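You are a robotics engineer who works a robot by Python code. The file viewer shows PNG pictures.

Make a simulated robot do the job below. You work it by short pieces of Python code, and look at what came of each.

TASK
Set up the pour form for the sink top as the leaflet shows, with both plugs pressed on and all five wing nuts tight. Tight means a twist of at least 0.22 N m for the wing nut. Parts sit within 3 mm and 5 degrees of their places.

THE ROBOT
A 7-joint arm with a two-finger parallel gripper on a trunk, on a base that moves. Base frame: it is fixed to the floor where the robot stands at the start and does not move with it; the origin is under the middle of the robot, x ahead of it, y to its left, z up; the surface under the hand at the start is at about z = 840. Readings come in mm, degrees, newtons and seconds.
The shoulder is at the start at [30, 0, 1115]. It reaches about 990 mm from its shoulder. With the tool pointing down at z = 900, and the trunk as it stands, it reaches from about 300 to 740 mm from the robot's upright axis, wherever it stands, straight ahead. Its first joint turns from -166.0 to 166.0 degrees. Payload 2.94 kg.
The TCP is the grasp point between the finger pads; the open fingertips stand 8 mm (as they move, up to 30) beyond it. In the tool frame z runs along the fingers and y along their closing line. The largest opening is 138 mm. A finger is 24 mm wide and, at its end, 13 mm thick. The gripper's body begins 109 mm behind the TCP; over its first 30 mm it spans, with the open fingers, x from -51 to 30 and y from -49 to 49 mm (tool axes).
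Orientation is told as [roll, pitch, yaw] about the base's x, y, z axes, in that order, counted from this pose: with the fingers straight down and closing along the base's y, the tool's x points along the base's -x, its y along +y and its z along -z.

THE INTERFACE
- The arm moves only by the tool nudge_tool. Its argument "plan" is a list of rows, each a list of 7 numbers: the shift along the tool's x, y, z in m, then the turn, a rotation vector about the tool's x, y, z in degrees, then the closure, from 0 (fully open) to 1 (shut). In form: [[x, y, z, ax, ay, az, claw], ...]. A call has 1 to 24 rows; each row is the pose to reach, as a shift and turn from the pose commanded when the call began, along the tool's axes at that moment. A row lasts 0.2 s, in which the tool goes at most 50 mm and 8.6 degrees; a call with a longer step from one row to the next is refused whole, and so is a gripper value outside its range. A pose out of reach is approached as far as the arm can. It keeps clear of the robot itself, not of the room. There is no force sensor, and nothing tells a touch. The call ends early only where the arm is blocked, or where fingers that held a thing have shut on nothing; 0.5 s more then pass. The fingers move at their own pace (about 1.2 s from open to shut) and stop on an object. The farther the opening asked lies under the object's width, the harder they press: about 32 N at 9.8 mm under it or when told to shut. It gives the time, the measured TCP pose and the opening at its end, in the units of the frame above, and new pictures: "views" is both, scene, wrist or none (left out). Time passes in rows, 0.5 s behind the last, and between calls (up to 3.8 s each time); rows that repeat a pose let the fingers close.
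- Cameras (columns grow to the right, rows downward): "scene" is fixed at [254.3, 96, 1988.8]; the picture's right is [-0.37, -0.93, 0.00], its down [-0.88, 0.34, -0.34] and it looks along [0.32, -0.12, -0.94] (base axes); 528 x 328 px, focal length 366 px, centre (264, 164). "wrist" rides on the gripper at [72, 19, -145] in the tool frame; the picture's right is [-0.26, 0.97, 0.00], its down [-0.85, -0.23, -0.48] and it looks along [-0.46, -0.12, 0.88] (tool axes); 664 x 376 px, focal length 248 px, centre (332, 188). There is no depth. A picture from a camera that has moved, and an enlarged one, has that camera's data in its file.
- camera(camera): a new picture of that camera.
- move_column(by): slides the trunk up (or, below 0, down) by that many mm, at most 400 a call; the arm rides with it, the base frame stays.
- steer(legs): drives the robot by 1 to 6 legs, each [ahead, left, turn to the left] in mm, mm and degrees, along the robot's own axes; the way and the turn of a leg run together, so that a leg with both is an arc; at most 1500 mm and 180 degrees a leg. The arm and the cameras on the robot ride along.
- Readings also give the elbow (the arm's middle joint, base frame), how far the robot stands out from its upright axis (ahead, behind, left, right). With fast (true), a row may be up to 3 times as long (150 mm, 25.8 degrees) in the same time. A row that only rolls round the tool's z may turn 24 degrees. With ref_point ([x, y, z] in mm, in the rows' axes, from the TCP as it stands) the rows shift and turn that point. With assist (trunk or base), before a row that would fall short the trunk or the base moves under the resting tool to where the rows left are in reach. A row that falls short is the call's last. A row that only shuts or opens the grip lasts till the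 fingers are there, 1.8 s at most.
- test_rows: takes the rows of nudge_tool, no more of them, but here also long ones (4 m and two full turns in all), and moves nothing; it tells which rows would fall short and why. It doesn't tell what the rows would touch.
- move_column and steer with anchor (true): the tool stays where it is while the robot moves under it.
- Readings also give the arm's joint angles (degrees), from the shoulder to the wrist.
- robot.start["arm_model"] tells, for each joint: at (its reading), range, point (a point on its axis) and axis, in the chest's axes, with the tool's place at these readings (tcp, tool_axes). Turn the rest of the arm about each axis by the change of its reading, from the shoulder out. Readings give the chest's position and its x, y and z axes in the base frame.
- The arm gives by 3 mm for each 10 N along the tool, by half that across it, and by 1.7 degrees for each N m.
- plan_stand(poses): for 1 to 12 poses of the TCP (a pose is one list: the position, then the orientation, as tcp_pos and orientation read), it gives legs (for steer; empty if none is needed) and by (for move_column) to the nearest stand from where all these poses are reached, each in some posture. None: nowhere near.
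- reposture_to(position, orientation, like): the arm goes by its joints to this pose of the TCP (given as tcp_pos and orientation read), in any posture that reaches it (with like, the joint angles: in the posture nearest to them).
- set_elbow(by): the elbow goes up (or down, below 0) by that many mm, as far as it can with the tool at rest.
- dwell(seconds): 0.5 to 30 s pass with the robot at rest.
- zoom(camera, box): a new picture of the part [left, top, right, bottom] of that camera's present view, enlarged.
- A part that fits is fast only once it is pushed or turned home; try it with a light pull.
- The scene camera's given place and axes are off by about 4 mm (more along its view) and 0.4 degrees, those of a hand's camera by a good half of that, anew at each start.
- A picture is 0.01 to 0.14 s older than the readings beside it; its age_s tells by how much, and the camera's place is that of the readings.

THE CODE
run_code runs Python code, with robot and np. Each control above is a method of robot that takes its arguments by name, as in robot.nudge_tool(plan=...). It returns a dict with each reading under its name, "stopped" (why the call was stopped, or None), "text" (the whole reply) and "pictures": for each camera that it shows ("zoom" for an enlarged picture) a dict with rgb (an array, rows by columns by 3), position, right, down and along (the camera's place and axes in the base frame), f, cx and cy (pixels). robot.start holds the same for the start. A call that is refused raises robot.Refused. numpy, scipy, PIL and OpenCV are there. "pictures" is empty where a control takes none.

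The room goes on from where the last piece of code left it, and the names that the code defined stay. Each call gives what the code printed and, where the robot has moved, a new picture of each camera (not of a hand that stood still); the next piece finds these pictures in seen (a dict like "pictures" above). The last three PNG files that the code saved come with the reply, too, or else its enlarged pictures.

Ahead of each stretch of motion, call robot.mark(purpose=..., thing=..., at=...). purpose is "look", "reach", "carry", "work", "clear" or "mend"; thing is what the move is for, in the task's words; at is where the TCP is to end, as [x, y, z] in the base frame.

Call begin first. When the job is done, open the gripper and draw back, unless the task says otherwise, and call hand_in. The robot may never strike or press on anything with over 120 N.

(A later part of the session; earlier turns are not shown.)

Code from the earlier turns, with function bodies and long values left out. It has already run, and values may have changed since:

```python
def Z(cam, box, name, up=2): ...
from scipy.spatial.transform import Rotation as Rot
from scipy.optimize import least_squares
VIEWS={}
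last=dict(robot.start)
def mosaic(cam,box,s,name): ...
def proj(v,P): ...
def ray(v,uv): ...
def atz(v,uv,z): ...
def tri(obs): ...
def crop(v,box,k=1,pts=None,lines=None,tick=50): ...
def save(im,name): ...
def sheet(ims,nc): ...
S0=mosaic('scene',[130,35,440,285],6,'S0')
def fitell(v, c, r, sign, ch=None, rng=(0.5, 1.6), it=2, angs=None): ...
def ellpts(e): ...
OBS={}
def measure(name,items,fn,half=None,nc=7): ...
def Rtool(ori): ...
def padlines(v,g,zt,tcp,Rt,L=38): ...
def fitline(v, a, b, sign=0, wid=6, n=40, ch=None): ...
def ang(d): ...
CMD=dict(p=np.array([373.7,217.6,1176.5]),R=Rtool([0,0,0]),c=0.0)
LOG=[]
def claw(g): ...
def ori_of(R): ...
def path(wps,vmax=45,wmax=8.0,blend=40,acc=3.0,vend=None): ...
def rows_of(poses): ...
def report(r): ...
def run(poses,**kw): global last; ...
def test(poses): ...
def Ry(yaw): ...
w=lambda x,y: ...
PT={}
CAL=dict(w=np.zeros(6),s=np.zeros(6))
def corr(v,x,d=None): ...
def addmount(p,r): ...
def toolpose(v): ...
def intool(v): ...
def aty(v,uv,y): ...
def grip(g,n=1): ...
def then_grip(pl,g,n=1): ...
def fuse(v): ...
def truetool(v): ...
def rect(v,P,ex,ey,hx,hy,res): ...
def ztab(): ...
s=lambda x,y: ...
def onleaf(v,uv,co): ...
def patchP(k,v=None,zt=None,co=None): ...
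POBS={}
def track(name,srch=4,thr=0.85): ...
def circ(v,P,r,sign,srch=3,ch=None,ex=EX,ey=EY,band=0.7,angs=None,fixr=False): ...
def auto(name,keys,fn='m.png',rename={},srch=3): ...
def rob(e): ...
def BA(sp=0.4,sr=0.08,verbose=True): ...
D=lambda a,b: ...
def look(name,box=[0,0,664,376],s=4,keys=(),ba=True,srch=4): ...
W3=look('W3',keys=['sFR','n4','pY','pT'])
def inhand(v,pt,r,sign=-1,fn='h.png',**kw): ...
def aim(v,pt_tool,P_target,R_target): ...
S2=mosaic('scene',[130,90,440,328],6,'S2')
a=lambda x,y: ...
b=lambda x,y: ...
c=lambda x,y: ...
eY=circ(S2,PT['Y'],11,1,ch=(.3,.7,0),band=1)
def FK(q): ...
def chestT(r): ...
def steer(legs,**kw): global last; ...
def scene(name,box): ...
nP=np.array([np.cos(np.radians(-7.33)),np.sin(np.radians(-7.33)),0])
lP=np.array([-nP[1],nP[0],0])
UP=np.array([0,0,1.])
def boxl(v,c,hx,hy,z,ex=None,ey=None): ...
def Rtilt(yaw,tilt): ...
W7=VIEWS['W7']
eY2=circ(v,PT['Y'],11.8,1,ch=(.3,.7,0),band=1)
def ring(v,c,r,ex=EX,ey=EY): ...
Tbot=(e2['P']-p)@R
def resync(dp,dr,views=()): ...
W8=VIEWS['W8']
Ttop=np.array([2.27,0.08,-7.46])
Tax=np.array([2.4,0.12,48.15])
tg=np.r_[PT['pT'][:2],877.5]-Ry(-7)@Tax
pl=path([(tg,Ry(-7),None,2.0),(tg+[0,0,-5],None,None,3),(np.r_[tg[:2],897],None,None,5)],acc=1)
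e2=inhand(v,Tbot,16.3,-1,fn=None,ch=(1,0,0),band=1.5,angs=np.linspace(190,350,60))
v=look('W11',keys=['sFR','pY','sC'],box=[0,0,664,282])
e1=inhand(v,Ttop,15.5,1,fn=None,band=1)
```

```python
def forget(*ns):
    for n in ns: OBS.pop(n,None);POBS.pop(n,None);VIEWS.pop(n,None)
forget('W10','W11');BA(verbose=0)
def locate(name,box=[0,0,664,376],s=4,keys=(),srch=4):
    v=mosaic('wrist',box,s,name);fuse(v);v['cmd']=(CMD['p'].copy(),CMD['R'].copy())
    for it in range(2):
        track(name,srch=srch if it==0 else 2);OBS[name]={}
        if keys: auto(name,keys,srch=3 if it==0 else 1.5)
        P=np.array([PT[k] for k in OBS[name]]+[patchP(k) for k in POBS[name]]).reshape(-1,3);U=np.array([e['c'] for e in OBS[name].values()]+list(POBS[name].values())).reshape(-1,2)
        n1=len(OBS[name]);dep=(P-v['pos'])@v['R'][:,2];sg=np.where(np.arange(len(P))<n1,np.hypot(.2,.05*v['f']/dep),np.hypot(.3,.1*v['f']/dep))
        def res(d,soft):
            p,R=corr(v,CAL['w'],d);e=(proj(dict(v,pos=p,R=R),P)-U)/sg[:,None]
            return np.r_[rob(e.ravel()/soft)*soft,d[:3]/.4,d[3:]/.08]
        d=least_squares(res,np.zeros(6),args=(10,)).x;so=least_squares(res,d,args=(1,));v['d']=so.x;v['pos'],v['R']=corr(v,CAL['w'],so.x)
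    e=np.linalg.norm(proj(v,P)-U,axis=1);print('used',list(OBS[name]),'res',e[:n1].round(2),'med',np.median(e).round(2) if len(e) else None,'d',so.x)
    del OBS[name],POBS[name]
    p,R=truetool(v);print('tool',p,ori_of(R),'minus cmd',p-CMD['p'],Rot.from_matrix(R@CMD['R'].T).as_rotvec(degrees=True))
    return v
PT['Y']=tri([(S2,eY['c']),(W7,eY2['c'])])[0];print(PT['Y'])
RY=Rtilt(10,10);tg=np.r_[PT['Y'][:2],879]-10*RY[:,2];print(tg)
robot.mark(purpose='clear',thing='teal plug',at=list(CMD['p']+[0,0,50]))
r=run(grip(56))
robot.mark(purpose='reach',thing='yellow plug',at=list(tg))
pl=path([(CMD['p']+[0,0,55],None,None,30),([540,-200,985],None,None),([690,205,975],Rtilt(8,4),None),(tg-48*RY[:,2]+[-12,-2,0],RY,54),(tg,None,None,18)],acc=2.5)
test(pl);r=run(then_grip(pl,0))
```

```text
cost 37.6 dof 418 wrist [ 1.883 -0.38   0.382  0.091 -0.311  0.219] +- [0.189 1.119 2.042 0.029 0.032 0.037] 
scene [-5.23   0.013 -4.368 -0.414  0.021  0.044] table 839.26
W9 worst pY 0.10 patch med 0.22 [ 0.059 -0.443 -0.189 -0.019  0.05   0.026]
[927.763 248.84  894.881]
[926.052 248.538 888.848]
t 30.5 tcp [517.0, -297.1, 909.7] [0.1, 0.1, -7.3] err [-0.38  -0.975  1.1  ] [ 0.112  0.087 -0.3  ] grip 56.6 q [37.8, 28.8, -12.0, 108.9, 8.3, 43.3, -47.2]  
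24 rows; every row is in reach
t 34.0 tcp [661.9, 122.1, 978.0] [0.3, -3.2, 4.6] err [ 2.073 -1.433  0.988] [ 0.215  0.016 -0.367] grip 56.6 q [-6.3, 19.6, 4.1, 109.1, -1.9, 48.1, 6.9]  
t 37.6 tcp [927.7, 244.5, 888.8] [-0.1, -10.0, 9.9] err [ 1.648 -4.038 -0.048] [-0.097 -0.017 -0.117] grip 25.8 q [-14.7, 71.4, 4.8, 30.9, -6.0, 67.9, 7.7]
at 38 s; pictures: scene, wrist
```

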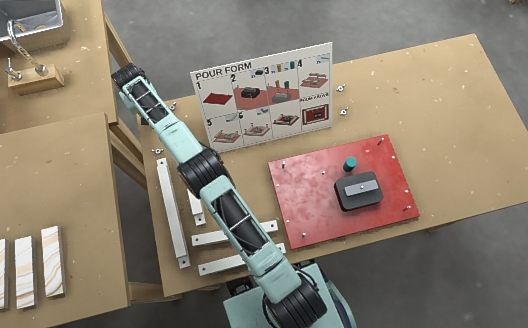

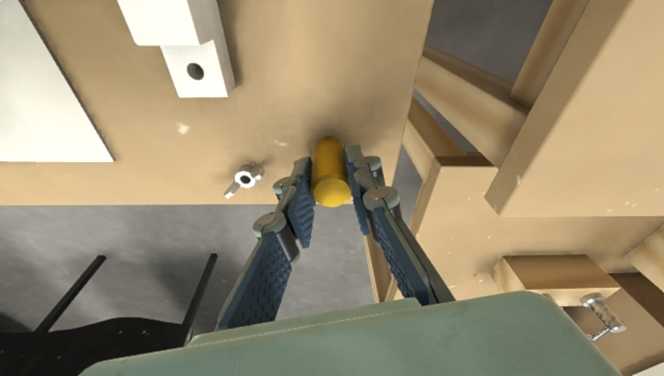

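```python
v=look('W12',keys=['n3','Af']);W12=v
dR=Rot.from_rotvec([-0.055,-0.27,0.275],degrees=True).as_matrix();p8n=W8['cmd'][0];p8=p8n-np.array([2.2,1.5,-2.4])
SEG=[]
for n in ('W6','W7'):
    cp,cR=VIEWS[n]['cmd'];SEG.append([p8n+dR@(cp-p8),dR@cR,*truetool(VIEWS[n])])
SEG.append([*W8['cmd'],*truetool(W8)])
for c,r in LOG[-3:-1]: SEG.append([c['p'],c['R'],np.array(r['tcp_pos']),Rtool(r['orientation'])])
SEG.append([*W12['cmd'],*truetool(W12)])
def sync(v=None,add=True,show=False):
    if add: SEG.append([CMD['p'].copy(),CMD['R'].copy(),*(truetool(v) if v is not None else (np.array(last['tcp_pos']),Rtool(last['orientation'])))])
    c0=CMD['p'].copy()
    def res(x):
        G=Rot.from_rotvec(x[3:],degrees=True).as_matrix()
        return np.array([np.r_[(mp-(c0+x[:3]+G@(cp-c0)))/0.8,Rot.from_matrix(mR@(G@cR).T).as_rotvec(degrees=True)/0.25] for cp,cR,mp,mR in SEG])
    x=least_squares(lambda x:np.r_[res(x).ravel(),x[3:]/SYNCR],np.zeros(6)).x;G=Rot.from_rotvec(x[3:],degrees=True).as_matrix()
    if show: print(res(x)*np.array([.8]*3+[.25]*3))
    for s_ in SEG: s_[0],s_[1]=c0+x[:3]+G@(s_[0]-c0),G@s_[1]
    CMD['p'],CMD['R']=c0+x[:3],G@CMD['R']
    if v is not None: v['cmd']=(CMD['p'].copy(),CMD['R'].copy())
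    print('sync',x)
SYNCR=1.0
sync(W12,add=False,show=True);SYNCR=0.05
p,R=truetool(v)
e1=circ(v,PT['Y']+[0.7,-4,0],11.5,1,ch=(.3,.7,0),band=1);print(e1['P'],e1['r'],e1['rms'],(e1['P']-p)@R)
e2=circ(v,np.r_[e1['P'][:2],CAL['zt']],12.4,-1,ch=(0,0,1),band=1.5,angs=np.linspace(10,170,60));print(e2['P'],e2['r'],e2['rms'],(e2['P']-p)@R)
save(sheet([crop(v,[1130,500,1510,860],2,lines=[ring(v,e1['P'],e1['r']),ring(v,e2['P'],e2['r'])]),crop(v,[860,610,1100,830],3.2)],2),'a.png')
Ytop=(e1['P']-p)@R;Ybot=(e2['P']-p)@R
```

```text
W12 patches: table 2 leaflet 0
cost 41.0 dof 426 wrist [ 1.902 -0.461  0.599  0.093 -0.309  0.226] +- [0.18  0.955 1.686 0.028 0.032 0.035] 
scene [-5.251  0.1   -4.044 -0.412  0.024  0.05 ] table 839.09
W12 worst n3 0.16 patch med 0.42 [ 0.025  0.158 -0.096  0.048  0.023  0.023]
tool [926.813 246.25  888.535] [ 0.037 -9.988  9.904] minus cmd [ 0.761 -2.289 -0.313] [ 0.034  0.018 -0.089]
[[-0.936 -0.127 -0.108 -0.019  0.036 -0.006]
 [ 0.771  0.048 -1.119  0.009 -0.144  0.235]
 [ 0.347  0.923 -0.271  0.004 -0.089  0.222]
 [ 0.063 -0.428  0.595  0.127 -0.016 -0.069]
 [ 0.706 -0.327  0.849  0.229 -0.087 -0.136]
 [-0.95  -0.087  0.055  0.049 -0.084  0.141]]
sync [ 1.711 -2.202 -0.368 -0.015  0.102 -0.231]
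[929.219 246.525 894.881] 11.746796416440253 0.09895454129539416 [-3.481 -0.139 -5.831]
[928.309 246.688 839.086] 11.854661095754759 0.10453545412515003 [ 7.051  0.143 48.968]
at 38 s; pictures: m.png, a.png
```

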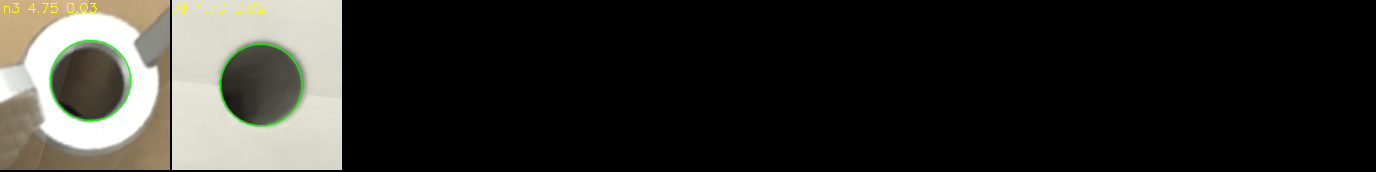

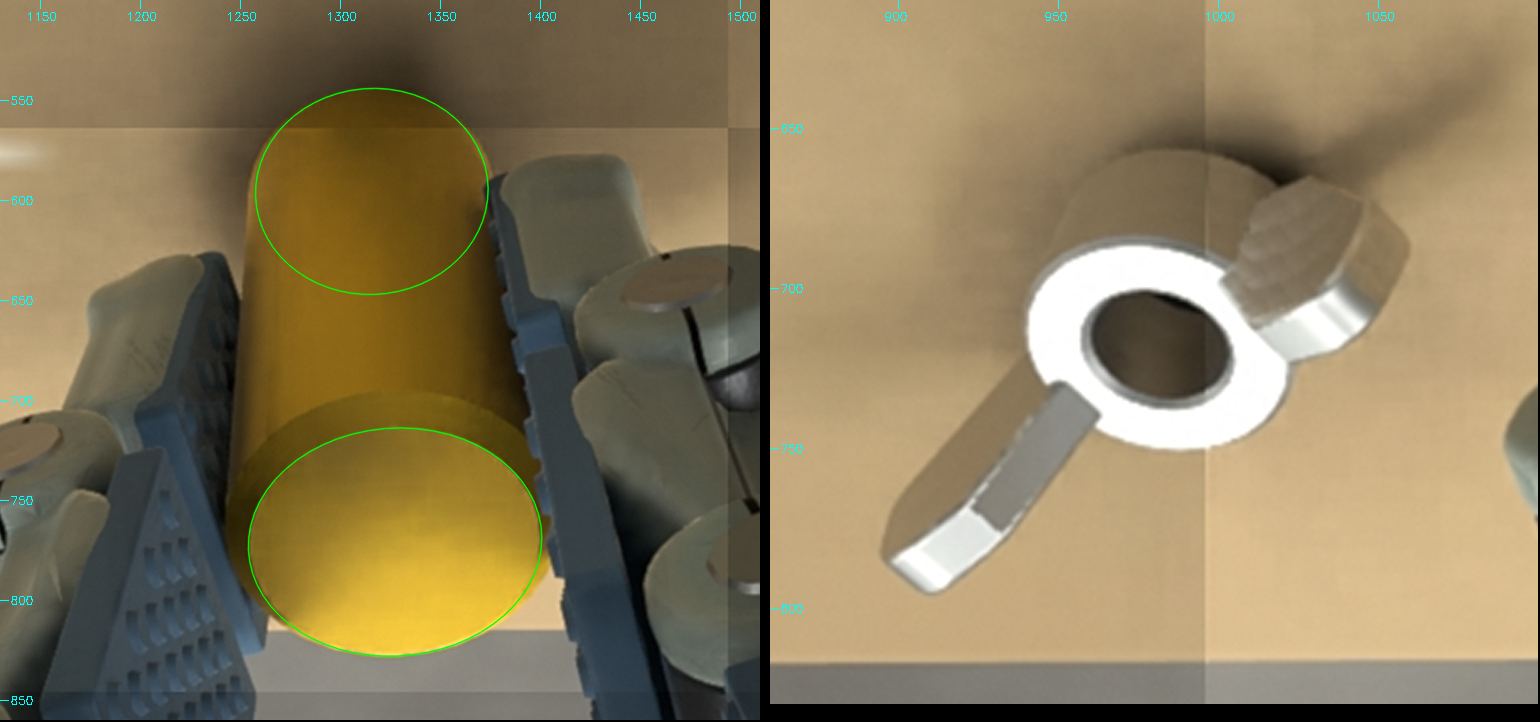

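```python
Rv=Rtilt(-7,10);Yax=Ytop+truetool(W12)[1].T@np.array([0,0,-56.])
tg=np.r_[PT['pY'][:2],880]-Rv@Yax;print(tg)
robot.mark(purpose='carry',thing='yellow plug',at=[tg[0],tg[1],907])
pl=path([(CMD['p']+[-16,-3,48],None,None,30),([700,205,978],None,None,49),([tg[0]+8,tg[1]+10,978],Rv,None,49),(tg,None,None,26)],acc=2.2)
test(pl);r=run(pl)
v=look('W13',keys=['sFR','sC','sFL']);W13=v;sync(v)
```

```text
[ 523.298 -210.771  929.653]
20 rows; every row is in reach
t 41.9 tcp [523.2, -210.3, 930.7] [-0.2, -10.0, -6.7] err [-0.098  0.471  1.047] [-0.196  0.023  0.265] grip 25.8 q [32.3, 15.3, -11.3, 127.3, 17.2, 30.6, -50.5]  
W13 patches: table 17 leaflet 13
cost 44.9 dof 492 wrist [ 1.843  0.121 -0.625  0.093 -0.306  0.225] +- [0.171 0.83  1.397 0.027 0.03  0.033] 
scene [-5.336 -0.269 -5.112 -0.409  0.026  0.045] table 840.53
W13 worst sFR 0.10 patch med 0.12 [-0.39  -0.327 -0.272  0.021  0.019 -0.029]
tool [ 522.887 -210.067  929.911] [-0.215 -9.998 -6.789] minus cmd [-0.411  0.704  0.257] [-0.21   0.027  0.174]
sync [-0.065  0.106  0.056 -0.006  0.001 -0.002]
at 42 s; pictures: scene, wrist, m.png
```

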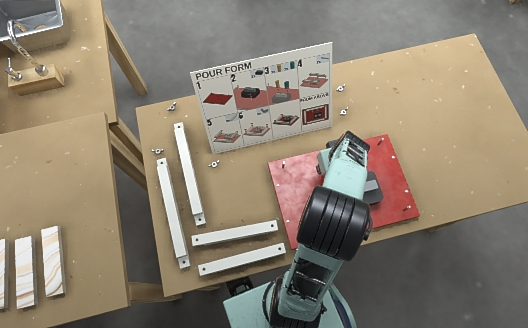

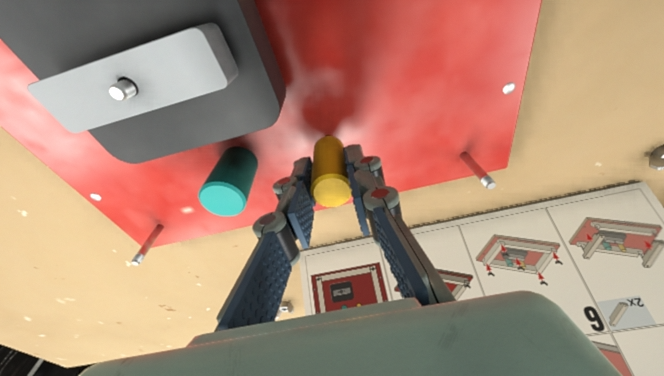

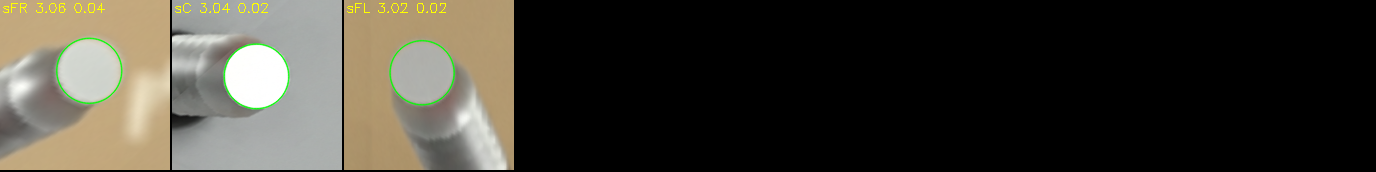

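```python
def hires(v,box,s=6):
    h=mosaic('wrist',box,s,'_h');del VIEWS['_h']
    for k in ('pos','R','pos0','R0','cmd'): h[k]=v[k]
    return h
h=hires(v,[190,125,370,225])
zp=PT['sC'][2]-74;print('plate',zp,CAL['zt']+18)
t1=circ(h,np.r_[PT['pT'][:2],zp+56],15.5,1,band=0.8);print('teal top',t1['P'],t1['r'],t1['rms'],PT['pT'])
t2=circ(h,np.r_[PT['pT'][:2],zp],16.3,-1,ch=(1,0,0),band=1.2,angs=np.linspace(70,215,60));print('teal bot',t2['P'],t2['r'],t2['rms'])
def ride(P,v0,v1): return v1['pos']+v1['R']@(v0['R'].T@(P-v0['pos']))
g1=ride(atz(W12,e1['c'],CAL['zt']+56),W12,v);g2=ride(atz(W12,e2['c'],CAL['zt']),W12,v);print(g1,g2)
y1=circ(h,g1,11.5,1,ch=(.3,.7,0),band=.8,angs=np.linspace(-60,150,70),srch=1.5);print('y top',y1['P'],y1['r'],y1['rms'])
y2=circ(h,g2,12.4,-1,ch=(0,0,1),band=1.2,angs=np.linspace(20,175,60),srch=1.5);print('y bot',y2['P'],y2['r'],y2['rms'],PT['pY'])
Y0=tri([(S2,eY['c']),(W7,eY2['c'])]);print(Y0,CAL['zt'])
q1=circ(W7,np.r_[Y0[0][:2],CAL['zt']+56],11.5,1,ch=(.3,.7,0),band=.8,angs=np.linspace(-60,150,70));q2=circ(W7,np.r_[Y0[0][:2],CAL['zt']],12.4,-1,ch=(0,0,1),band=1.2,angs=np.linspace(20,175,60));print(q1['P'],q1['r'],q2['P'],q2['r'])
save(crop(h,[1160,770,2180,1330],1.4,lines=[ring(h,e['P'],e['r']) for e in (t1,t2,y1,y2)]),'a.png')
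```

```text
plate 858.5847600038098 858.5284415571891
teal top [ 516.07  -296.6    914.585] 15.533592913205714 0.04774204322328676 [ 514.876 -295.451  875.714]
teal bot [ 515.43  -296.15   858.585] 16.550642914626568 0.03080554601327146
[ 524.753 -210.385  937.844] [ 524.083 -210.266  881.843]
y top [ 524.708 -210.282  937.844] 11.743631460915557 0.048297396836076506
y bot [ 524.628 -210.525  881.843] 12.458838888970051 0.020349398462713577 [ 525.684 -211.137  875.514]
(array([927.677, 248.739, 896.026]), array([0.193, 0.193])) 840.5284415571891
[926.975 248.824 896.528] 11.501159509442674 [926.806 248.751 840.528] 12.318685320156375
at 42 s; pictures: a.png
```

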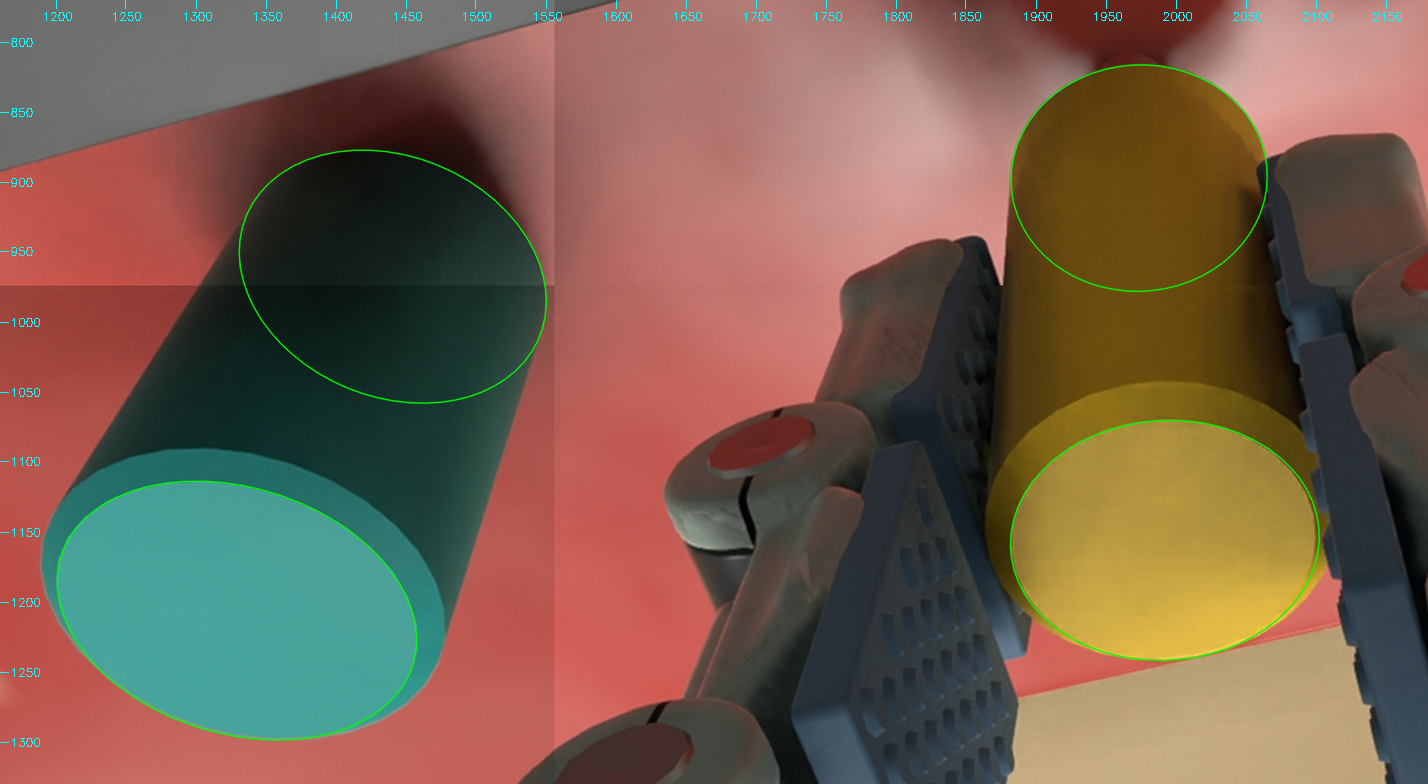

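```python
tg=CMD['p']+[1.2,-0.8,-3]
robot.mark(purpose='work',thing='yellow plug',at=[tg[0],tg[1],907.6])
pl=path([(tg,None,None,3.4),(tg+[0,0,-6],None,None,3),(np.r_[tg[:2],895.5],None,None,5)],acc=1)
r=run(pl)
v=locate('W14',keys=['sFR','sC','sFL']);W14=v
g1=ride(y1['P'],W13,v);g2=ride(y2['P'],W13,v)
z1=circ(v,g1,11.7,1,ch=(.3,.7,0),band=.8,angs=np.linspace(-60,150,70),srch=1.5);z2=circ(v,g2,12.4,-1,ch=(0,0,1),band=1.2,angs=np.linspace(20,175,60),srch=1.5)
print(g1,z1['P'],z1['r'],'\n',g2,z2['P'],z2['r'],PT['pY'])
# plate height from its far edge and left edge
for zz in (858.5,859.5):
    o=[]
    for vv in (S0,W13,W3,W8):
        A=PT['sFR']*[1,1,0]+[0,0,zz]+nP*30+lP*20;B=A+lP*60
        L,e_,k=fitline(vv,*proj(vv,[A,B]),wid=8,ch=(0,1,0));o.append((atz(vv,L,zz)@nP).mean())
    print(zz,np.array(o))
```

```text
t 44.1 tcp [522.9, -211.6, 906.7] [-0.1, -10.1, -6.7] err [-1.533 -0.134 11.2  ] [-0.104 -0.089  0.285] grip 25.8 q [34.2, 18.9, -9.6, 127.5, 20.0, 27.2, -53.5]  
W14 patches: table 17 leaflet 9
W14 patches: table 17 leaflet 9
used ['sFR', 'sC', 'sFL'] res [0.05 0.28 0.06] med 0.09 d [ 0.655  0.273  0.755  0.009 -0.019  0.034]
tool [ 524.279 -211.035  906.808] [ -0.076 -10.128  -6.743] minus cmd [-0.154  0.431 11.308] [-0.084 -0.12   0.245]
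[ 526.08  -211.265  914.745] [ 526.239 -211.327  914.745] 11.748108030459823 
 [ 526.142 -211.389  858.744] [ 526.261 -210.969  858.744] 12.668833442698107 [ 525.684 -211.137  875.514]
858.5 [630.319 630.439 630.216 630.45 ]
859.5 [629.977 629.553 629.725 630.419]
at 44 s; pictures: scene, wrist, m.png
```

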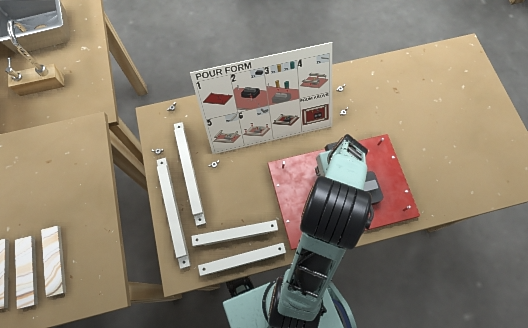

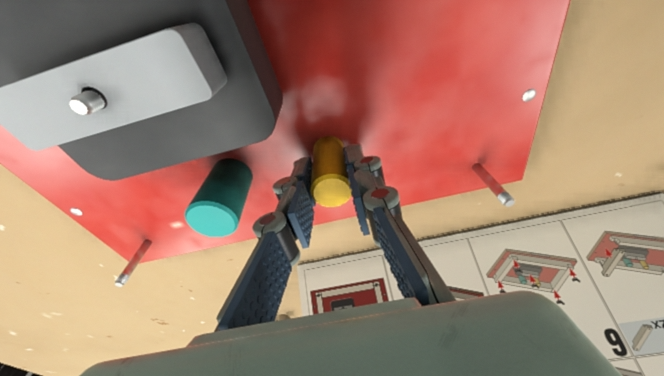

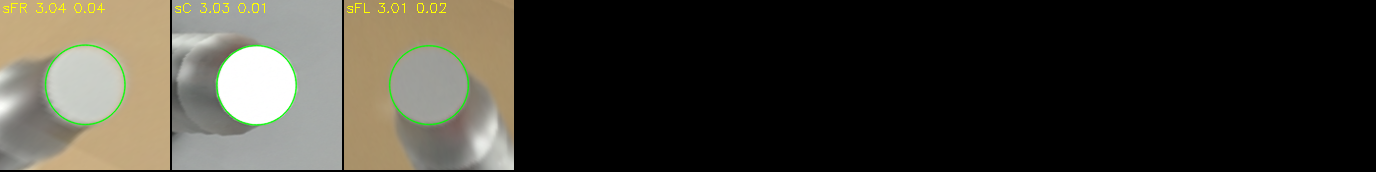

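```python
r=run(path([(np.r_[tg[:2],909.0],None,None,7)],acc=0))
v=locate('W15',keys=['sFR','sC','sFL'])
for k in ('Af','An','Bf','Bn','sFL','sFR','sNL','sNR','Cl','Cr','Dl','Dr'): print(k,PT[k])
print(ang(PT['Af']-PT['An']),ang(PT['Bf']-PT['Bn']),ang(PT['sFR']-PT['sFL']),ang(PT['sNR']-PT['sNL']))
```

```text
t 44.8 tcp [523.1, -211.5, 906.7] [-0.1, -9.9, -6.7] err [-1.333 -0.034 -2.3  ] [-0.08   0.11   0.285] grip 25.8 q [33.6, 18.4, -9.9, 127.8, 19.4, 27.3, -52.8]  
W15 patches: table 17 leaflet 9
W15 patches: table 17 leaflet 9
used ['sFR', 'sC', 'sFL'] res [0.08 0.26 0.05] med 0.12 d [ 0.614 -0.18   0.719  0.002 -0.008 -0.049]
tool [ 524.465 -210.986  906.828] [-0.145 -9.892 -6.764] minus cmd [ 0.032  0.48  -2.172] [-0.123  0.123  0.213]
Af [856.903 175.145 860.287]
An [528.561 207.86  860.32 ]
Bf [752.833 265.396 860.304]
Bn [424.009 292.34  860.306]
sFL [592.471 -98.699 908.547]
sFR [ 550.714 -426.086  908.542]
sNL [364.291 -69.598 908.589]
sNR [ 322.532 -396.967  908.596]
Cl [468.717 233.077 880.289]
Cr [425.459   7.191 880.3  ]
Dl [380.646 240.277 880.292]
Dr [353.377  11.894 880.301]
-5.6900553014803315 -4.684308306077587 -97.26871415405604 -97.26936166775896
at 45 s; pictures: scene, wrist, m.png
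```

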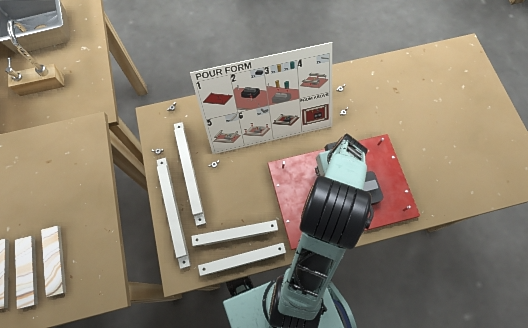

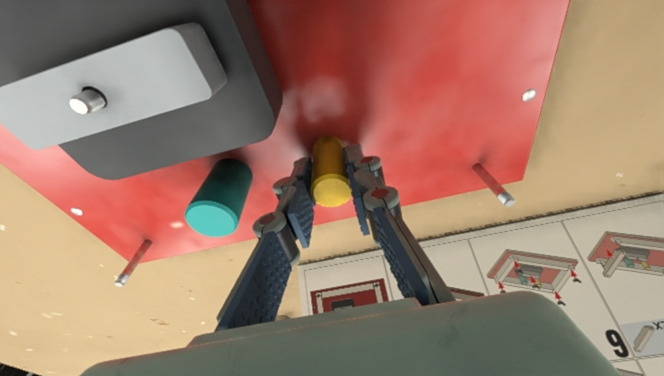

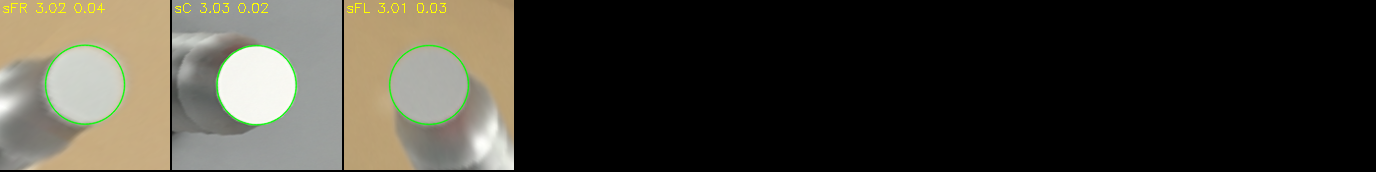

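```python
robot.mark(purpose='clear',thing='yellow plug',at=list(CMD['p']+[0,0,50]))
r=run(grip(56))
cA=(PT['Af']+PT['An'])/2;aA=ang(PT['Af']-PT['An']);tg=np.r_[cA[:2],881.5]
robot.mark(purpose='reach',thing='first long wall',at=list(tg))
pl=path([(CMD['p']+[-4,0,55],None,None,32),([590,-60,975],Rtilt(-6,5),None),(tg+[0,0,58],Ry(aA),None),(tg,None,None,20)],acc=2.2)
test(pl);r=run(then_grip(pl,0))
v=look('W16',keys=['n1','n2','Bf']);W16=v
S4=scene('S4',[150,112,236,230])
ims=[]
for k in ('Af','An'):
    e=circ(S4,PT[k],4.7,-1);print(k,e['P']-PT[k],e['r'],e['rms']);ims.append(e['im'])
save(sheet(ims,2),'a.png')
```

```text
t 45.6 tcp [524.8, -212.5, 909.5] [-0.2, -9.9, -6.7] err [ 0.367 -1.034  0.5  ] [-0.178  0.121  0.268] grip 56.6 q [33.5, 18.3, -10.0, 127.7, 19.3, 27.5, -52.6]  
17 rows; every row is in reach
t 50.1 tcp [691.5, 191.8, 882.2] [0.0, -0.3, -5.6] err [-1.232  0.297  0.7  ] [-0.03  -0.299  0.09 ] grip 30.1 q [-15.7, 36.5, 1.5, 99.8, -1.4, 43.5, 23.5]  
W16 patches: table 2 leaflet 6
cost 48.5 dof 512 wrist [ 1.793  0.517 -1.154  0.094 -0.297  0.212] +- [0.166 0.811 1.377 0.026 0.029 0.032] 
scene [-5.136 -0.398 -5.64  -0.409  0.02   0.032] table 841.18
W16 worst n1 0.09 patch med 0.23 [ 0.743 -0.015  0.181  0.    -0.04   0.031]
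tool [692.824 192.008 882.249] [-0.012 -0.302 -5.546] minus cmd [0.093 0.506 0.749] [-0.041 -0.299  0.144]
Af [ 0.991 -2.736  0.   ] 5.146484220864193 0.5014917619789216
An [0.027 0.429 0.   ] 4.639583333333333 0.03473511641573039
at 50 s; pictures: scene, wrist, m.png, a.png
```

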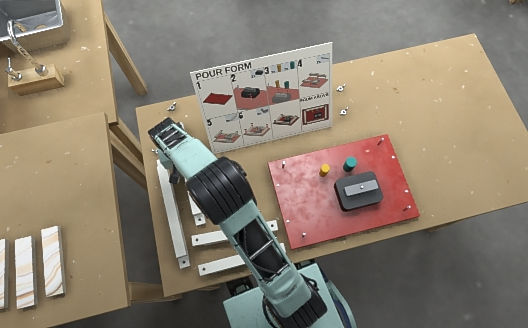

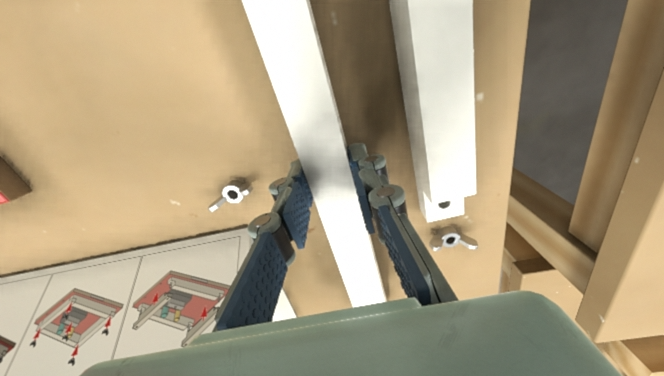

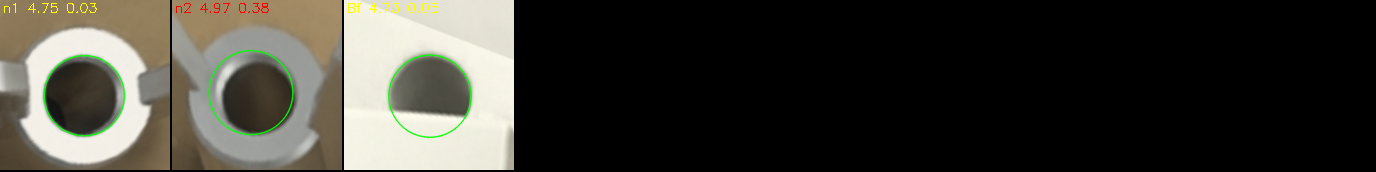

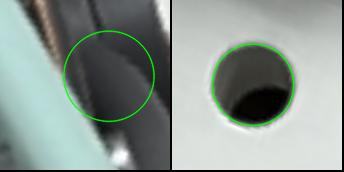

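```python
sync(W16)
def walledges(v,c,d,z,span=(-75,100),wid=8,show=True):
    n=np.array([-d[1],d[0],0]);c=np.r_[c[:2],z];out=[];Ls=[]
    for sg in (1,-1):
        a,b=proj(v,[c+sg*15*n+span[0]*d,c+sg*15*n+span[1]*d]);
        nr=np.array([-(b-a)[1],(b-a)[0]]);sign=np.sign(nr@(proj(v,c)-a))
        L,e_,k=fitline(v,a,b,sign=sign,wid=wid,n=120);P=atz(v,L,z);out.append(P);Ls.append(L)
        if show: print('edge',sg,((P-c)@n).round(2),'rms %.2f keep %.2f'%(e_,k))
    return out,Ls
cA=(PT['Af']+PT['An'])/2;dA=(PT['Af']-PT['An'])*[1,1,0];dA/=np.linalg.norm(dA);ZW=PT['Cr'][2];ZL=PT['An'][2]
E,Ls=walledges(W16,cA,dA,ZW)
def wallpose(E,c0):
    M=(E[0]+E[1])/2;d=M[1]-M[0];d/=np.linalg.norm(d);c=M[0]+((c0-M[0])@d)*d;return c,d
c,d=wallpose(E,cA);print(c,ang(d),c-165*d-PT['An'])
HOLD=dict(v=W16,top=c,holes=[np.r_[(c-165*d)[:2],ZL],np.r_[(c+165*d)[:2],ZL]],L=Ls)
def walltarget(v,holes,s0,s1,z):
    """true tool pose that puts the two holes over the studs at height z, level"""
    p,R=truetool(v);c=(holes[0]+holes[1])/2;d=holes[1]-holes[0];d/=np.linalg.norm(d);dt=(s1-s0)*[1,1,0];dt/=np.linalg.norm(dt)
    n=R[:,1]-(R[:,1]@d)*d;n/=np.linalg.norm(n);nt=np.cross(UP,dt);nt*=np.sign(np.cross(UP,d)@n)
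    G=np.array([dt,nt,np.cross(dt,nt)]).T@np.array([d,n,np.cross(d,n)])
    return np.r_[((s0+s1)/2)[:2],z]+G@(p-c),G@R
ZS=PT['sFL'][2]
pt,Rt=walltarget(W16,HOLD['holes'],PT['sFL'],PT['sFR'],ZS+20+7);print(pt,ori_of(Rt))
robot.mark(purpose='carry',thing='first long wall',at=[pt[0],pt[1],901])
Rz=lambda a,R:Rot.from_euler('z',a,degrees=True).as_matrix()@R
pl=path([(CMD['p']+[0,0,55],None,None,28),([545,150,992],Rz(-12,CMD['R']),None),([535,-60,995],Rz(12,Rt),None),(np.r_[pt[:2],990],Rt,None),(pt,None,None,18)],acc=2.2,wmax=8.3)
test(pl);r=run(pl)
```

```text
sync [ 0.011  0.065  0.103  0.001 -0.008  0.002]
edge 1 [15.38 15.4 ] rms 0.21 keep 0.77
edge -1 [-14.36 -14.32] rms 0.10 keep 0.89
[692.624 191.967 880.96 ] -5.665734595786778 [ 0.025  0.491 19.979]
[ 571.575 -262.628  957.474] [  0.     -0.302 -97.135]
23 rows; every row is in reach
t 55.2 tcp [571.0, -262.6, 957.4] [-0.2, -0.3, -97.1] err [-0.575  0.028 -0.074] [0.027 0.198 0.034] grip 30.1 q [20.1, 27.4, -25.0, 104.0, 13.9, 51.6, 45.8]
at 55 s; pictures: scene, wrist
```

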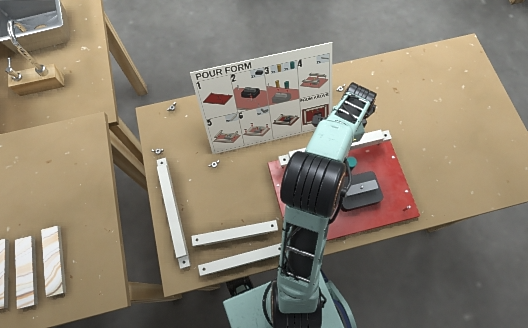

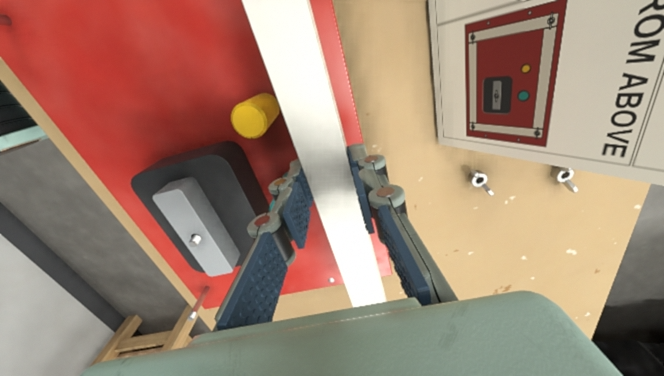

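```python
def wallcheck(name,studs,keys):
    v=locate(name,keys=keys);sync(v)
    hs=[ride(h_,HOLD['v'],v) for h_ in HOLD['holes']];top=ride(HOLD['top'],HOLD['v'],v);d=hs[1]-hs[0];d/=np.linalg.norm(d)
    for L in HOLD['L']:
        a,b=L;nr=np.array([-(b-a)[1],(b-a)[0]]);nr/=np.linalg.norm(nr)
        L2,e_,k=fitline(v,a,b,sign=np.sign(nr@(proj(v,top)-a)),wid=6,n=120);print('edge shift px',((L2-L)@nr).round(2),round(e_,2),round(k,2))
    ims=[];sc=[]
    for h_,k in zip(hs,studs):
        u=proj(S0,h_)/6;S=scene('_s',[u[0]-20,u[1]-20,u[0]+20,u[1]+20]);e=circ(S,h_,4.7,-1);ims.append(e['im']);sc.append(e)
        print(k,'hand says',(h_-PT[k]).round(2),'scene says',(e['P']-PT[k]).round(2),'r %.2f rms %.2f'%(e['r'],e['rms']))
    save(sheet(ims,2),'a.png');return v,hs,sc
v,hs,sc=wallcheck('W17',['sFL','sFR'],['n4','sNR'])
```

```text
W17 patches: table 12 leaflet 6
W17 patches: table 12 leaflet 7
used ['n4'] res [0.12] med 0.13 d [ 0.022 -0.087 -0.08  -0.024 -0.017  0.011]
tool [ 571.15  -263.023  957.112] [ -0.176  -0.397 -97.069] minus cmd [-0.426 -0.395 -0.361] [-0.072  0.186  0.065]
sync [-0.047 -0.045 -0.05   0.002 -0.002  0.   ]
edge shift px [-0.3   0.45] 0.13 0.56
edge shift px [ 0.31 -0.61] 0.14 0.79
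sFL hand says [-0.68 -0.4  26.36] scene says [-0.75 -0.23 26.36] r 4.74 rms 0.07
sFR hand says [-0.31 -0.44 26.92] scene says [-0.03 -0.71 26.92] r 4.68 rms 0.04
at 55 s; pictures: m.png, a.png
```

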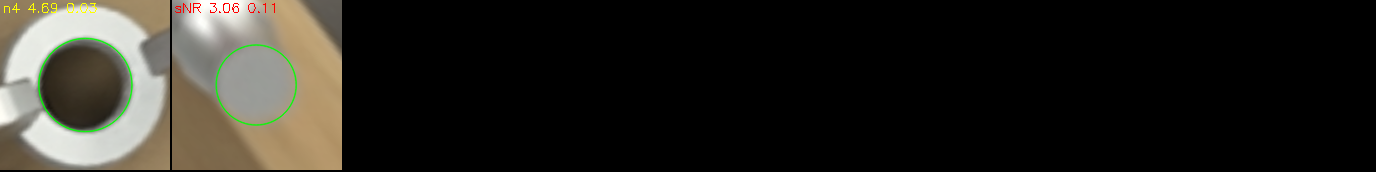

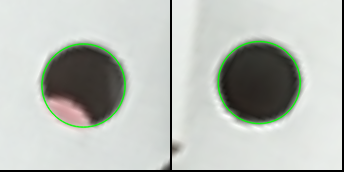

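```python
def lowerwall(v,hs,studs,zhole_end,below,press=1.2):
    p,R=truetool(v);zc=(hs[0][2]+hs[1][2])/2
    pt,Rt=walltarget(v,hs,PT[studs[0]],PT[studs[1]],ZS+below+3)
    pc=pt-0.7*(p-CMD['p']);Rc=Rot.from_rotvec(0.7*Rot.from_matrix(CMD['R']@R.T).as_rotvec()).as_matrix()@Rt
    print('corr',pc-CMD['p'],Rot.from_matrix(Rc@CMD['R'].T).as_rotvec(degrees=True))
    drop=ZS+below+3-zhole_end
    r=run(path([(pc,Rc,None,4),(pc+[0,0,-10],None,None,4)],acc=1))
    ez=r['tcp_pos'][2]-CMD['p'][2];er=np.linalg.norm(Rot.from_matrix(Rtool(r['orientation'])@CMD['R'].T).as_rotvec(degrees=True))
    vv=dict(v);vv['pos'],vv['R']=pt+[0,0,-10]+Rt@R.T@(v['pos']-p),Rt@R.T@v['R'];worst=0
    for h_,k in zip(hs,studs):
        h2=ride(h_,v,vv);u=proj(S0,h2)/6;S=scene('_s',[u[0]-20,u[1]-20,u[0]+20,u[1]+20]);e=circ(S,h2,4.7,-1,srch=4)
        print(k,(e['P']-PT[k]).round(2),'r %.2f rms %.2f'%(e['r'],e['rms']))
        if e['rms']<0.12: worst=max(worst,np.linalg.norm((e['P']-PT[k])[:2]))
    if ez>2 or er>0.7 or worst>1.3: print('NOT entering freely');return False
    r=run(path([(pc+[0,0,-drop+5],None,None,12),(pc+[0,0,-drop-press],None,None,5)],acc=1));return True
ZP=CAL['zt']+19
ok=lowerwall(v,hs,['sFL','sFR'],ZL+19,20)
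if ok: v,hs,sc=wallcheck('W18',['sFL','sFR'],['n4'])
```

```text
corr [ 0.312  0.29  -3.732] [ 0.05  -0.13  -0.046]
t 56.6 tcp [571.0, -262.9, 944.4] [-0.1, -0.3, -97.1] err [-0.84  -0.517  0.708] [-0.038  0.231  0.08 ] grip 30.1 q [20.5, 28.6, -24.5, 104.7, 14.6, 49.8, 45.3]  
sFL [-0.73 -0.29 13.  ] r 4.76 rms 0.06
sFR [ 0.1  -0.89 13.01] r 4.69 rms 0.05
t 58.0 tcp [572.0, -263.9, 901.3] [-0.1, -0.2, -97.1] err [ 0.16  -1.517  1.033] [0.062 0.218 0.08 ] grip 30.1 q [22.0, 32.9, -22.7, 106.1, 17.1, 44.4, 43.3]  
W18 patches: table 9 leaflet 4
W18 patches: table 9 leaflet 4
used ['n4'] res [0.12] med 0.18 d [ 0.192  0.135  0.    -0.001 -0.02   0.   ]
tool [ 571.574 -263.17   901.134] [ -0.106  -0.269 -97.068] minus cmd [-0.266 -0.787  0.867] [-0.006  0.233  0.113]
sync [-0.022 -0.083  0.109 -0.004  0.007  0.002]
edge shift px [ 0.14 -0.65] 0.15 0.67
edge shift px [ 0.51 -0.81] 0.14 0.84
sFL hand says [ -0.23  -0.5  -29.24] scene says [ -0.2   -0.2  -29.24] r 5.00 rms 0.12
sFR hand says [  0.15  -0.55 -29.42] scene says [  0.24  -0.43 -29.42] r 4.94 rms 0.06
at 58 s; pictures: scene, wrist, m.png, a.png
```

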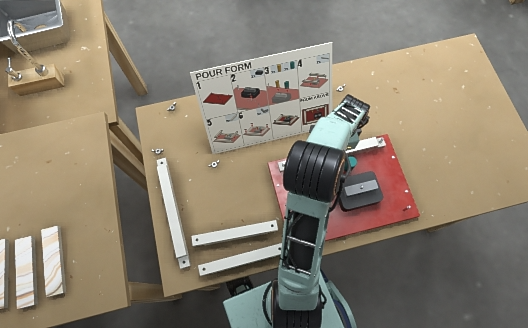

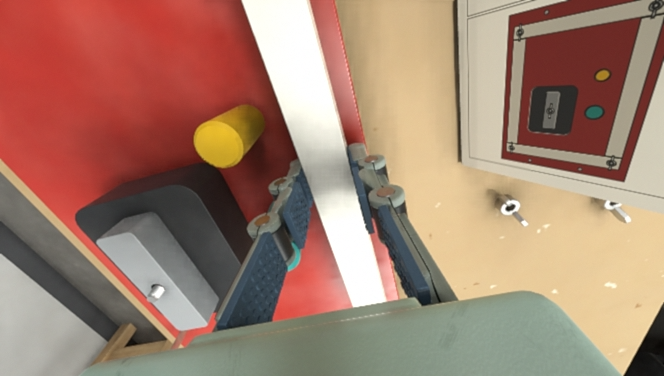

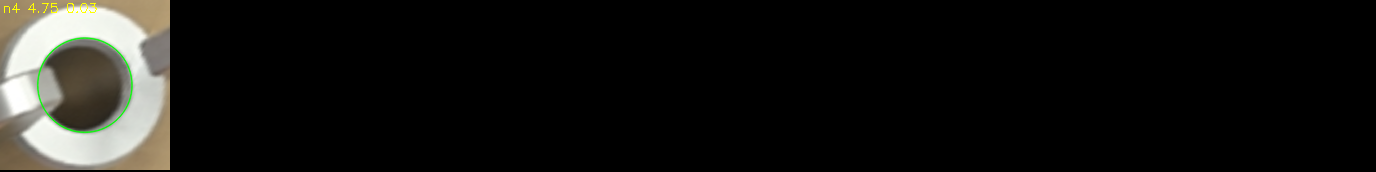

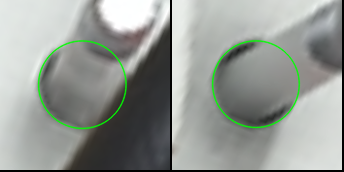

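```python
robot.mark(purpose='clear',thing='first long wall',at=list(CMD['p']+[0,0,60]))
r=run(grip(46))
cB=(PT['Bf']+PT['Bn'])/2;aB=ang(PT['Bf']-PT['Bn']);tg=np.r_[cB[:2],882]
robot.mark(purpose='reach',thing='second long wall',at=list(tg))
pl=path([(CMD['p']+[0,0,68],None,None,34),(tg+[0,-10,66],Ry(aB),56),(tg+[0,0,40],None,None,25),(tg,None,None,20)],acc=2.0,wmax=8.3)
test(pl);r=run(then_grip(pl,0))
v=locate('W19',keys=['n1']);sync(v)
dB=(PT['Bf']-PT['Bn'])*[1,1,0];dB/=np.linalg.norm(dB)
E,Ls=walledges(v,cB,dB,ZW);c,d=wallpose(E,cB);print(c,ang(d),c-165*d-PT['Bn'],c+165*d-PT['Bf'])
for k in ('Bn','Bf'):
    u=proj(S0,PT[k])/6;S=scene('_s',[u[0]-20,u[1]-20,u[0]+20,u[1]+20]);e=circ(S,PT[k],4.7,-1);print(k,e['P']-PT[k],e['r'],e['rms'])
HOLD=dict(v=v,top=c,holes=[np.r_[(c-165*d)[:2],ZL],np.r_[(c+165*d)[:2],ZL]],L=Ls)
```

```text
t 58.8 tcp [571.3, -263.1, 900.0] [-0.1, -0.2, -97.1] err [-0.518 -0.634 -0.376] [0.066 0.211 0.078] grip 45.6 q [22.1, 32.9, -22.7, 106.3, 17.2, 44.1, 43.2]  
19 rows; every row is in reach
t 63.9 tcp [587.3, 277.4, 883.7] [-0.1, 0.0, -4.7] err [-0.942 -1.391  1.7  ] [-0.1    0.008 -0.033] grip 30.0 q [-26.4, 29.7, 6.2, 112.7, -5.1, 37.9, 40.5]  
W19 patches: table 4 leaflet 0
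W19 patches: table 4 leaflet 0
used ['n1'] res [0.11] med 0.16 d [-0.233  0.538 -0.183 -0.026 -0.01  -0.032]
tool [587.9   278.947 883.521] [-0.1   -0.038 -4.673] minus cmd [-0.342  0.156  1.521] [-0.103 -0.03  -0.006]
sync [-0.056  0.02   0.217  0.013  0.009  0.003]
edge 1 [14.54 16.28] rms 2.12 keep 0.84
edge -1 [-14.88 -14.84] rms 0.11 keep 0.91
[588.258 279.001 880.96 ] -4.376013885654648 [-0.105 -0.621 19.993] [ 0.138  1.043 19.994]
Bn [-0.008  0.07   0.   ] 4.634027777777778 0.039112999085026856
Bf [0.008 0.011 0.   ] 4.640625000000001 0.032044354167769594
at 64 s; pictures: scene, wrist, m.png
```

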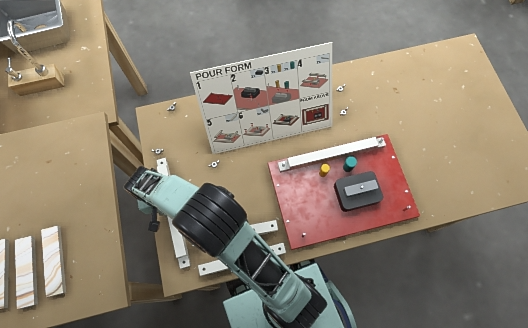

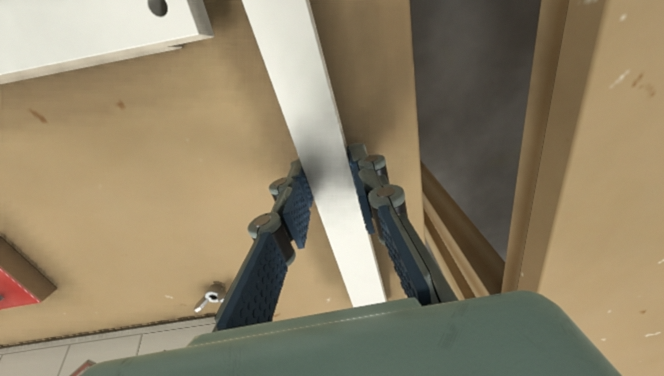

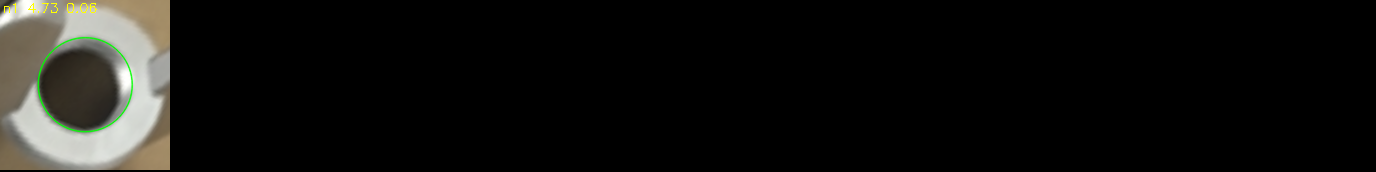

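```python
E,Ls=walledges(v,cB,dB,ZW,wid=4);c,d=wallpose(E,cB);print(c-165*d-PT['Bn'],c+165*d-PT['Bf'])
HOLD=dict(v=v,top=c,holes=[PT['Bn']+[0,.07,0],PT['Bf'].copy()],L=Ls)
pt,Rt=walltarget(v,HOLD['holes'],PT['sNL'],PT['sNR'],ZS+20+7);print(pt,ori_of(Rt))
robot.mark(purpose='carry',thing='second long wall',at=[pt[0],pt[1],902])
pl=path([(CMD['p']+[0,0,50],None,None,28),([550,185,1000],Rz(-16,CMD['R']),None),([440,-160,1003],Rz(10,Rt),None),(np.r_[pt[:2],1000],Rt,None),(pt,None,None,18)],acc=2.2,wmax=8.3)
tr=test(pl)
if 'every row' in tr['text']:
    r=run(pl);v,hs,sc=wallcheck('W20',['sNL','sNR'],['sC','sFR','n4'])
```

```text
edge 1 [14.86 14.85] rms 0.24 keep 0.73
edge -1 [-14.88 -14.84] rms 0.11 keep 0.91
[-0.057 -0.012 19.993] [ 0.056  0.006 19.994]
[ 343.477 -233.035  958.76 ] [  0.     -0.038 -97.249]
20 rows; every row is in reach
t 69.1 tcp [343.1, -233.1, 958.0] [-0.2, -0.1, -97.1] err [-0.377 -0.065 -0.76 ] [-0.036  0.206  0.149] grip 30.0 q [58.6, 3.4, -5.1, 135.9, 0.3, 40.9, 33.2]  
W20 patches: table 6 leaflet 0
W20 patches: table 6 leaflet 0
used ['sC', 'sFR', 'n4'] res [ 0.04  0.1  11.85] med 0.11 d [-0.113 -0.192 -0.21   0.043  0.017  0.001]
tool [ 342.438 -232.991  956.971] [ -0.178  -0.033 -97.034] minus cmd [-1.039  0.044 -1.789] [0.027 0.176 0.214]
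sync [-0.093 -0.002 -0.227  0.014 -0.008 -0.001]
edge shift px [-0.04 -0.65] 0.1 0.62
edge shift px [ 0.77 -0.91] 0.14 0.8
sNL hand says [-1.73  0.09 25.19] scene says [-1.59  0.19 25.19] r 4.68 rms 0.05
sNR hand says [-0.49  0.02 25.15] scene says [-0.5   0.44 25.15] r 4.69 rms 0.03
at 69 s; pictures: scene, wrist, m.png, a.png
```

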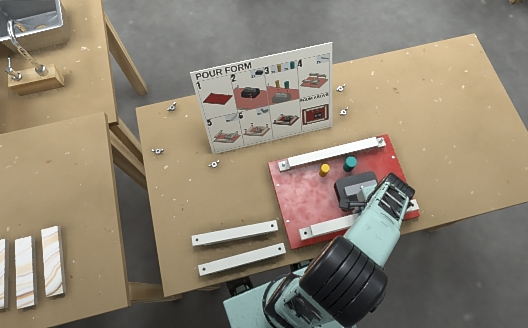

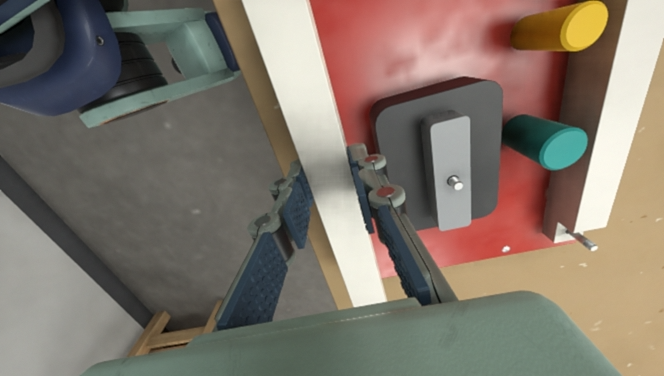

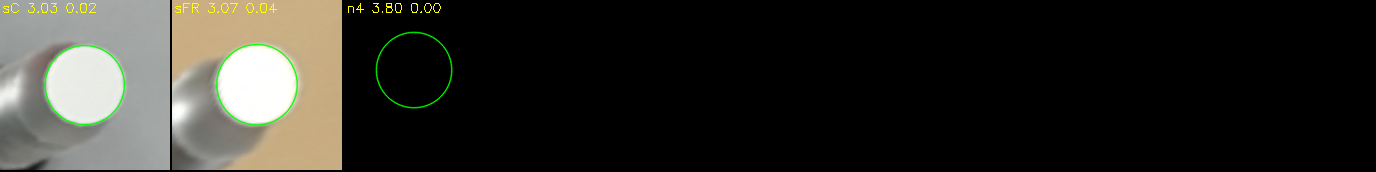

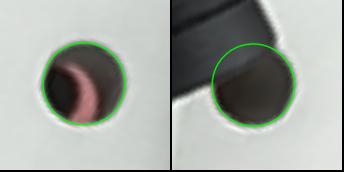

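```python
def lowerwall(v,hs,studs,zhole_end,below,press=1.2):
    p,R=truetool(v)
    pt,Rt=walltarget(v,hs,PT[studs[0]],PT[studs[1]],ZS+below+3)
    pc=pt-(p-CMD['p']);Rc=CMD['R']@R.T@Rt
    print('corr',pc-CMD['p'],Rot.from_matrix(Rc@CMD['R'].T).as_rotvec(degrees=True))
    drop=ZS+below+3-zhole_end
    r=run(path([(pc,Rc,None,2.5),(pc+[0,0,-10],None,None,4)],acc=1))
    ez=r['tcp_pos'][2]-(pt[2]-10);er=np.linalg.norm(Rot.from_matrix(Rtool(r['orientation'])@Rt.T).as_rotvec(degrees=True))
    vv=dict(v);vv['pos'],vv['R']=pt+[0,0,-10]+Rt@R.T@(v['pos']-p),Rt@R.T@v['R'];worst=0
    for h_,k in zip(hs,studs):
        h2=ride(h_,v,vv);u=proj(S0,h2)/6;S=scene('_s',[u[0]-20,u[1]-20,u[0]+20,u[1]+20]);e=circ(S,h2,4.7,-1,srch=4)
        print(k,(e['P']-PT[k]).round(2),'r %.2f rms %.2f'%(e['r'],e['rms']))
        if e['rms']<0.12: worst=max(worst,np.linalg.norm((e['P']-PT[k])[:2]))
    if ez>2.5 or er>0.7 or worst>1.3: print('NOT entering freely',ez,er,worst);return False
    r=run(path([(pc+[0,0,-drop+5],None,None,12),(pc+[0,0,-drop-press],None,None,5)],acc=1));return True
ok=lowerwall(v,hs,['sNL','sNR'],ZL+19,20)
if ok: v,hs,sc=wallcheck('W21',['sNL','sNR'],['sC','sFR'])
```

```text
corr [ 1.039 -0.044 -2.211] [-0.027 -0.176 -0.215]
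t 70.4 tcp [343.3, -235.3, 947.0] [0.4, -0.1, -97.4] err [-1.124 -2.218  0.678] [-0.099 -0.205  0.064] grip 30.0 q [58.7, 4.9, -5.2, 136.5, 1.1, 38.4, 32.7]  
sNL [ 0.83 -1.08 12.96] r 4.75 rms 0.05
sNR [-0.01 -1.52 12.96] r 4.70 rms 0.05
NOT entering freely 2.2399795301813583 0.4317606848101417 1.5159183626332082
at 70 s; pictures: scene, wrist, 677_zoom.png, 678_zoom.png
```

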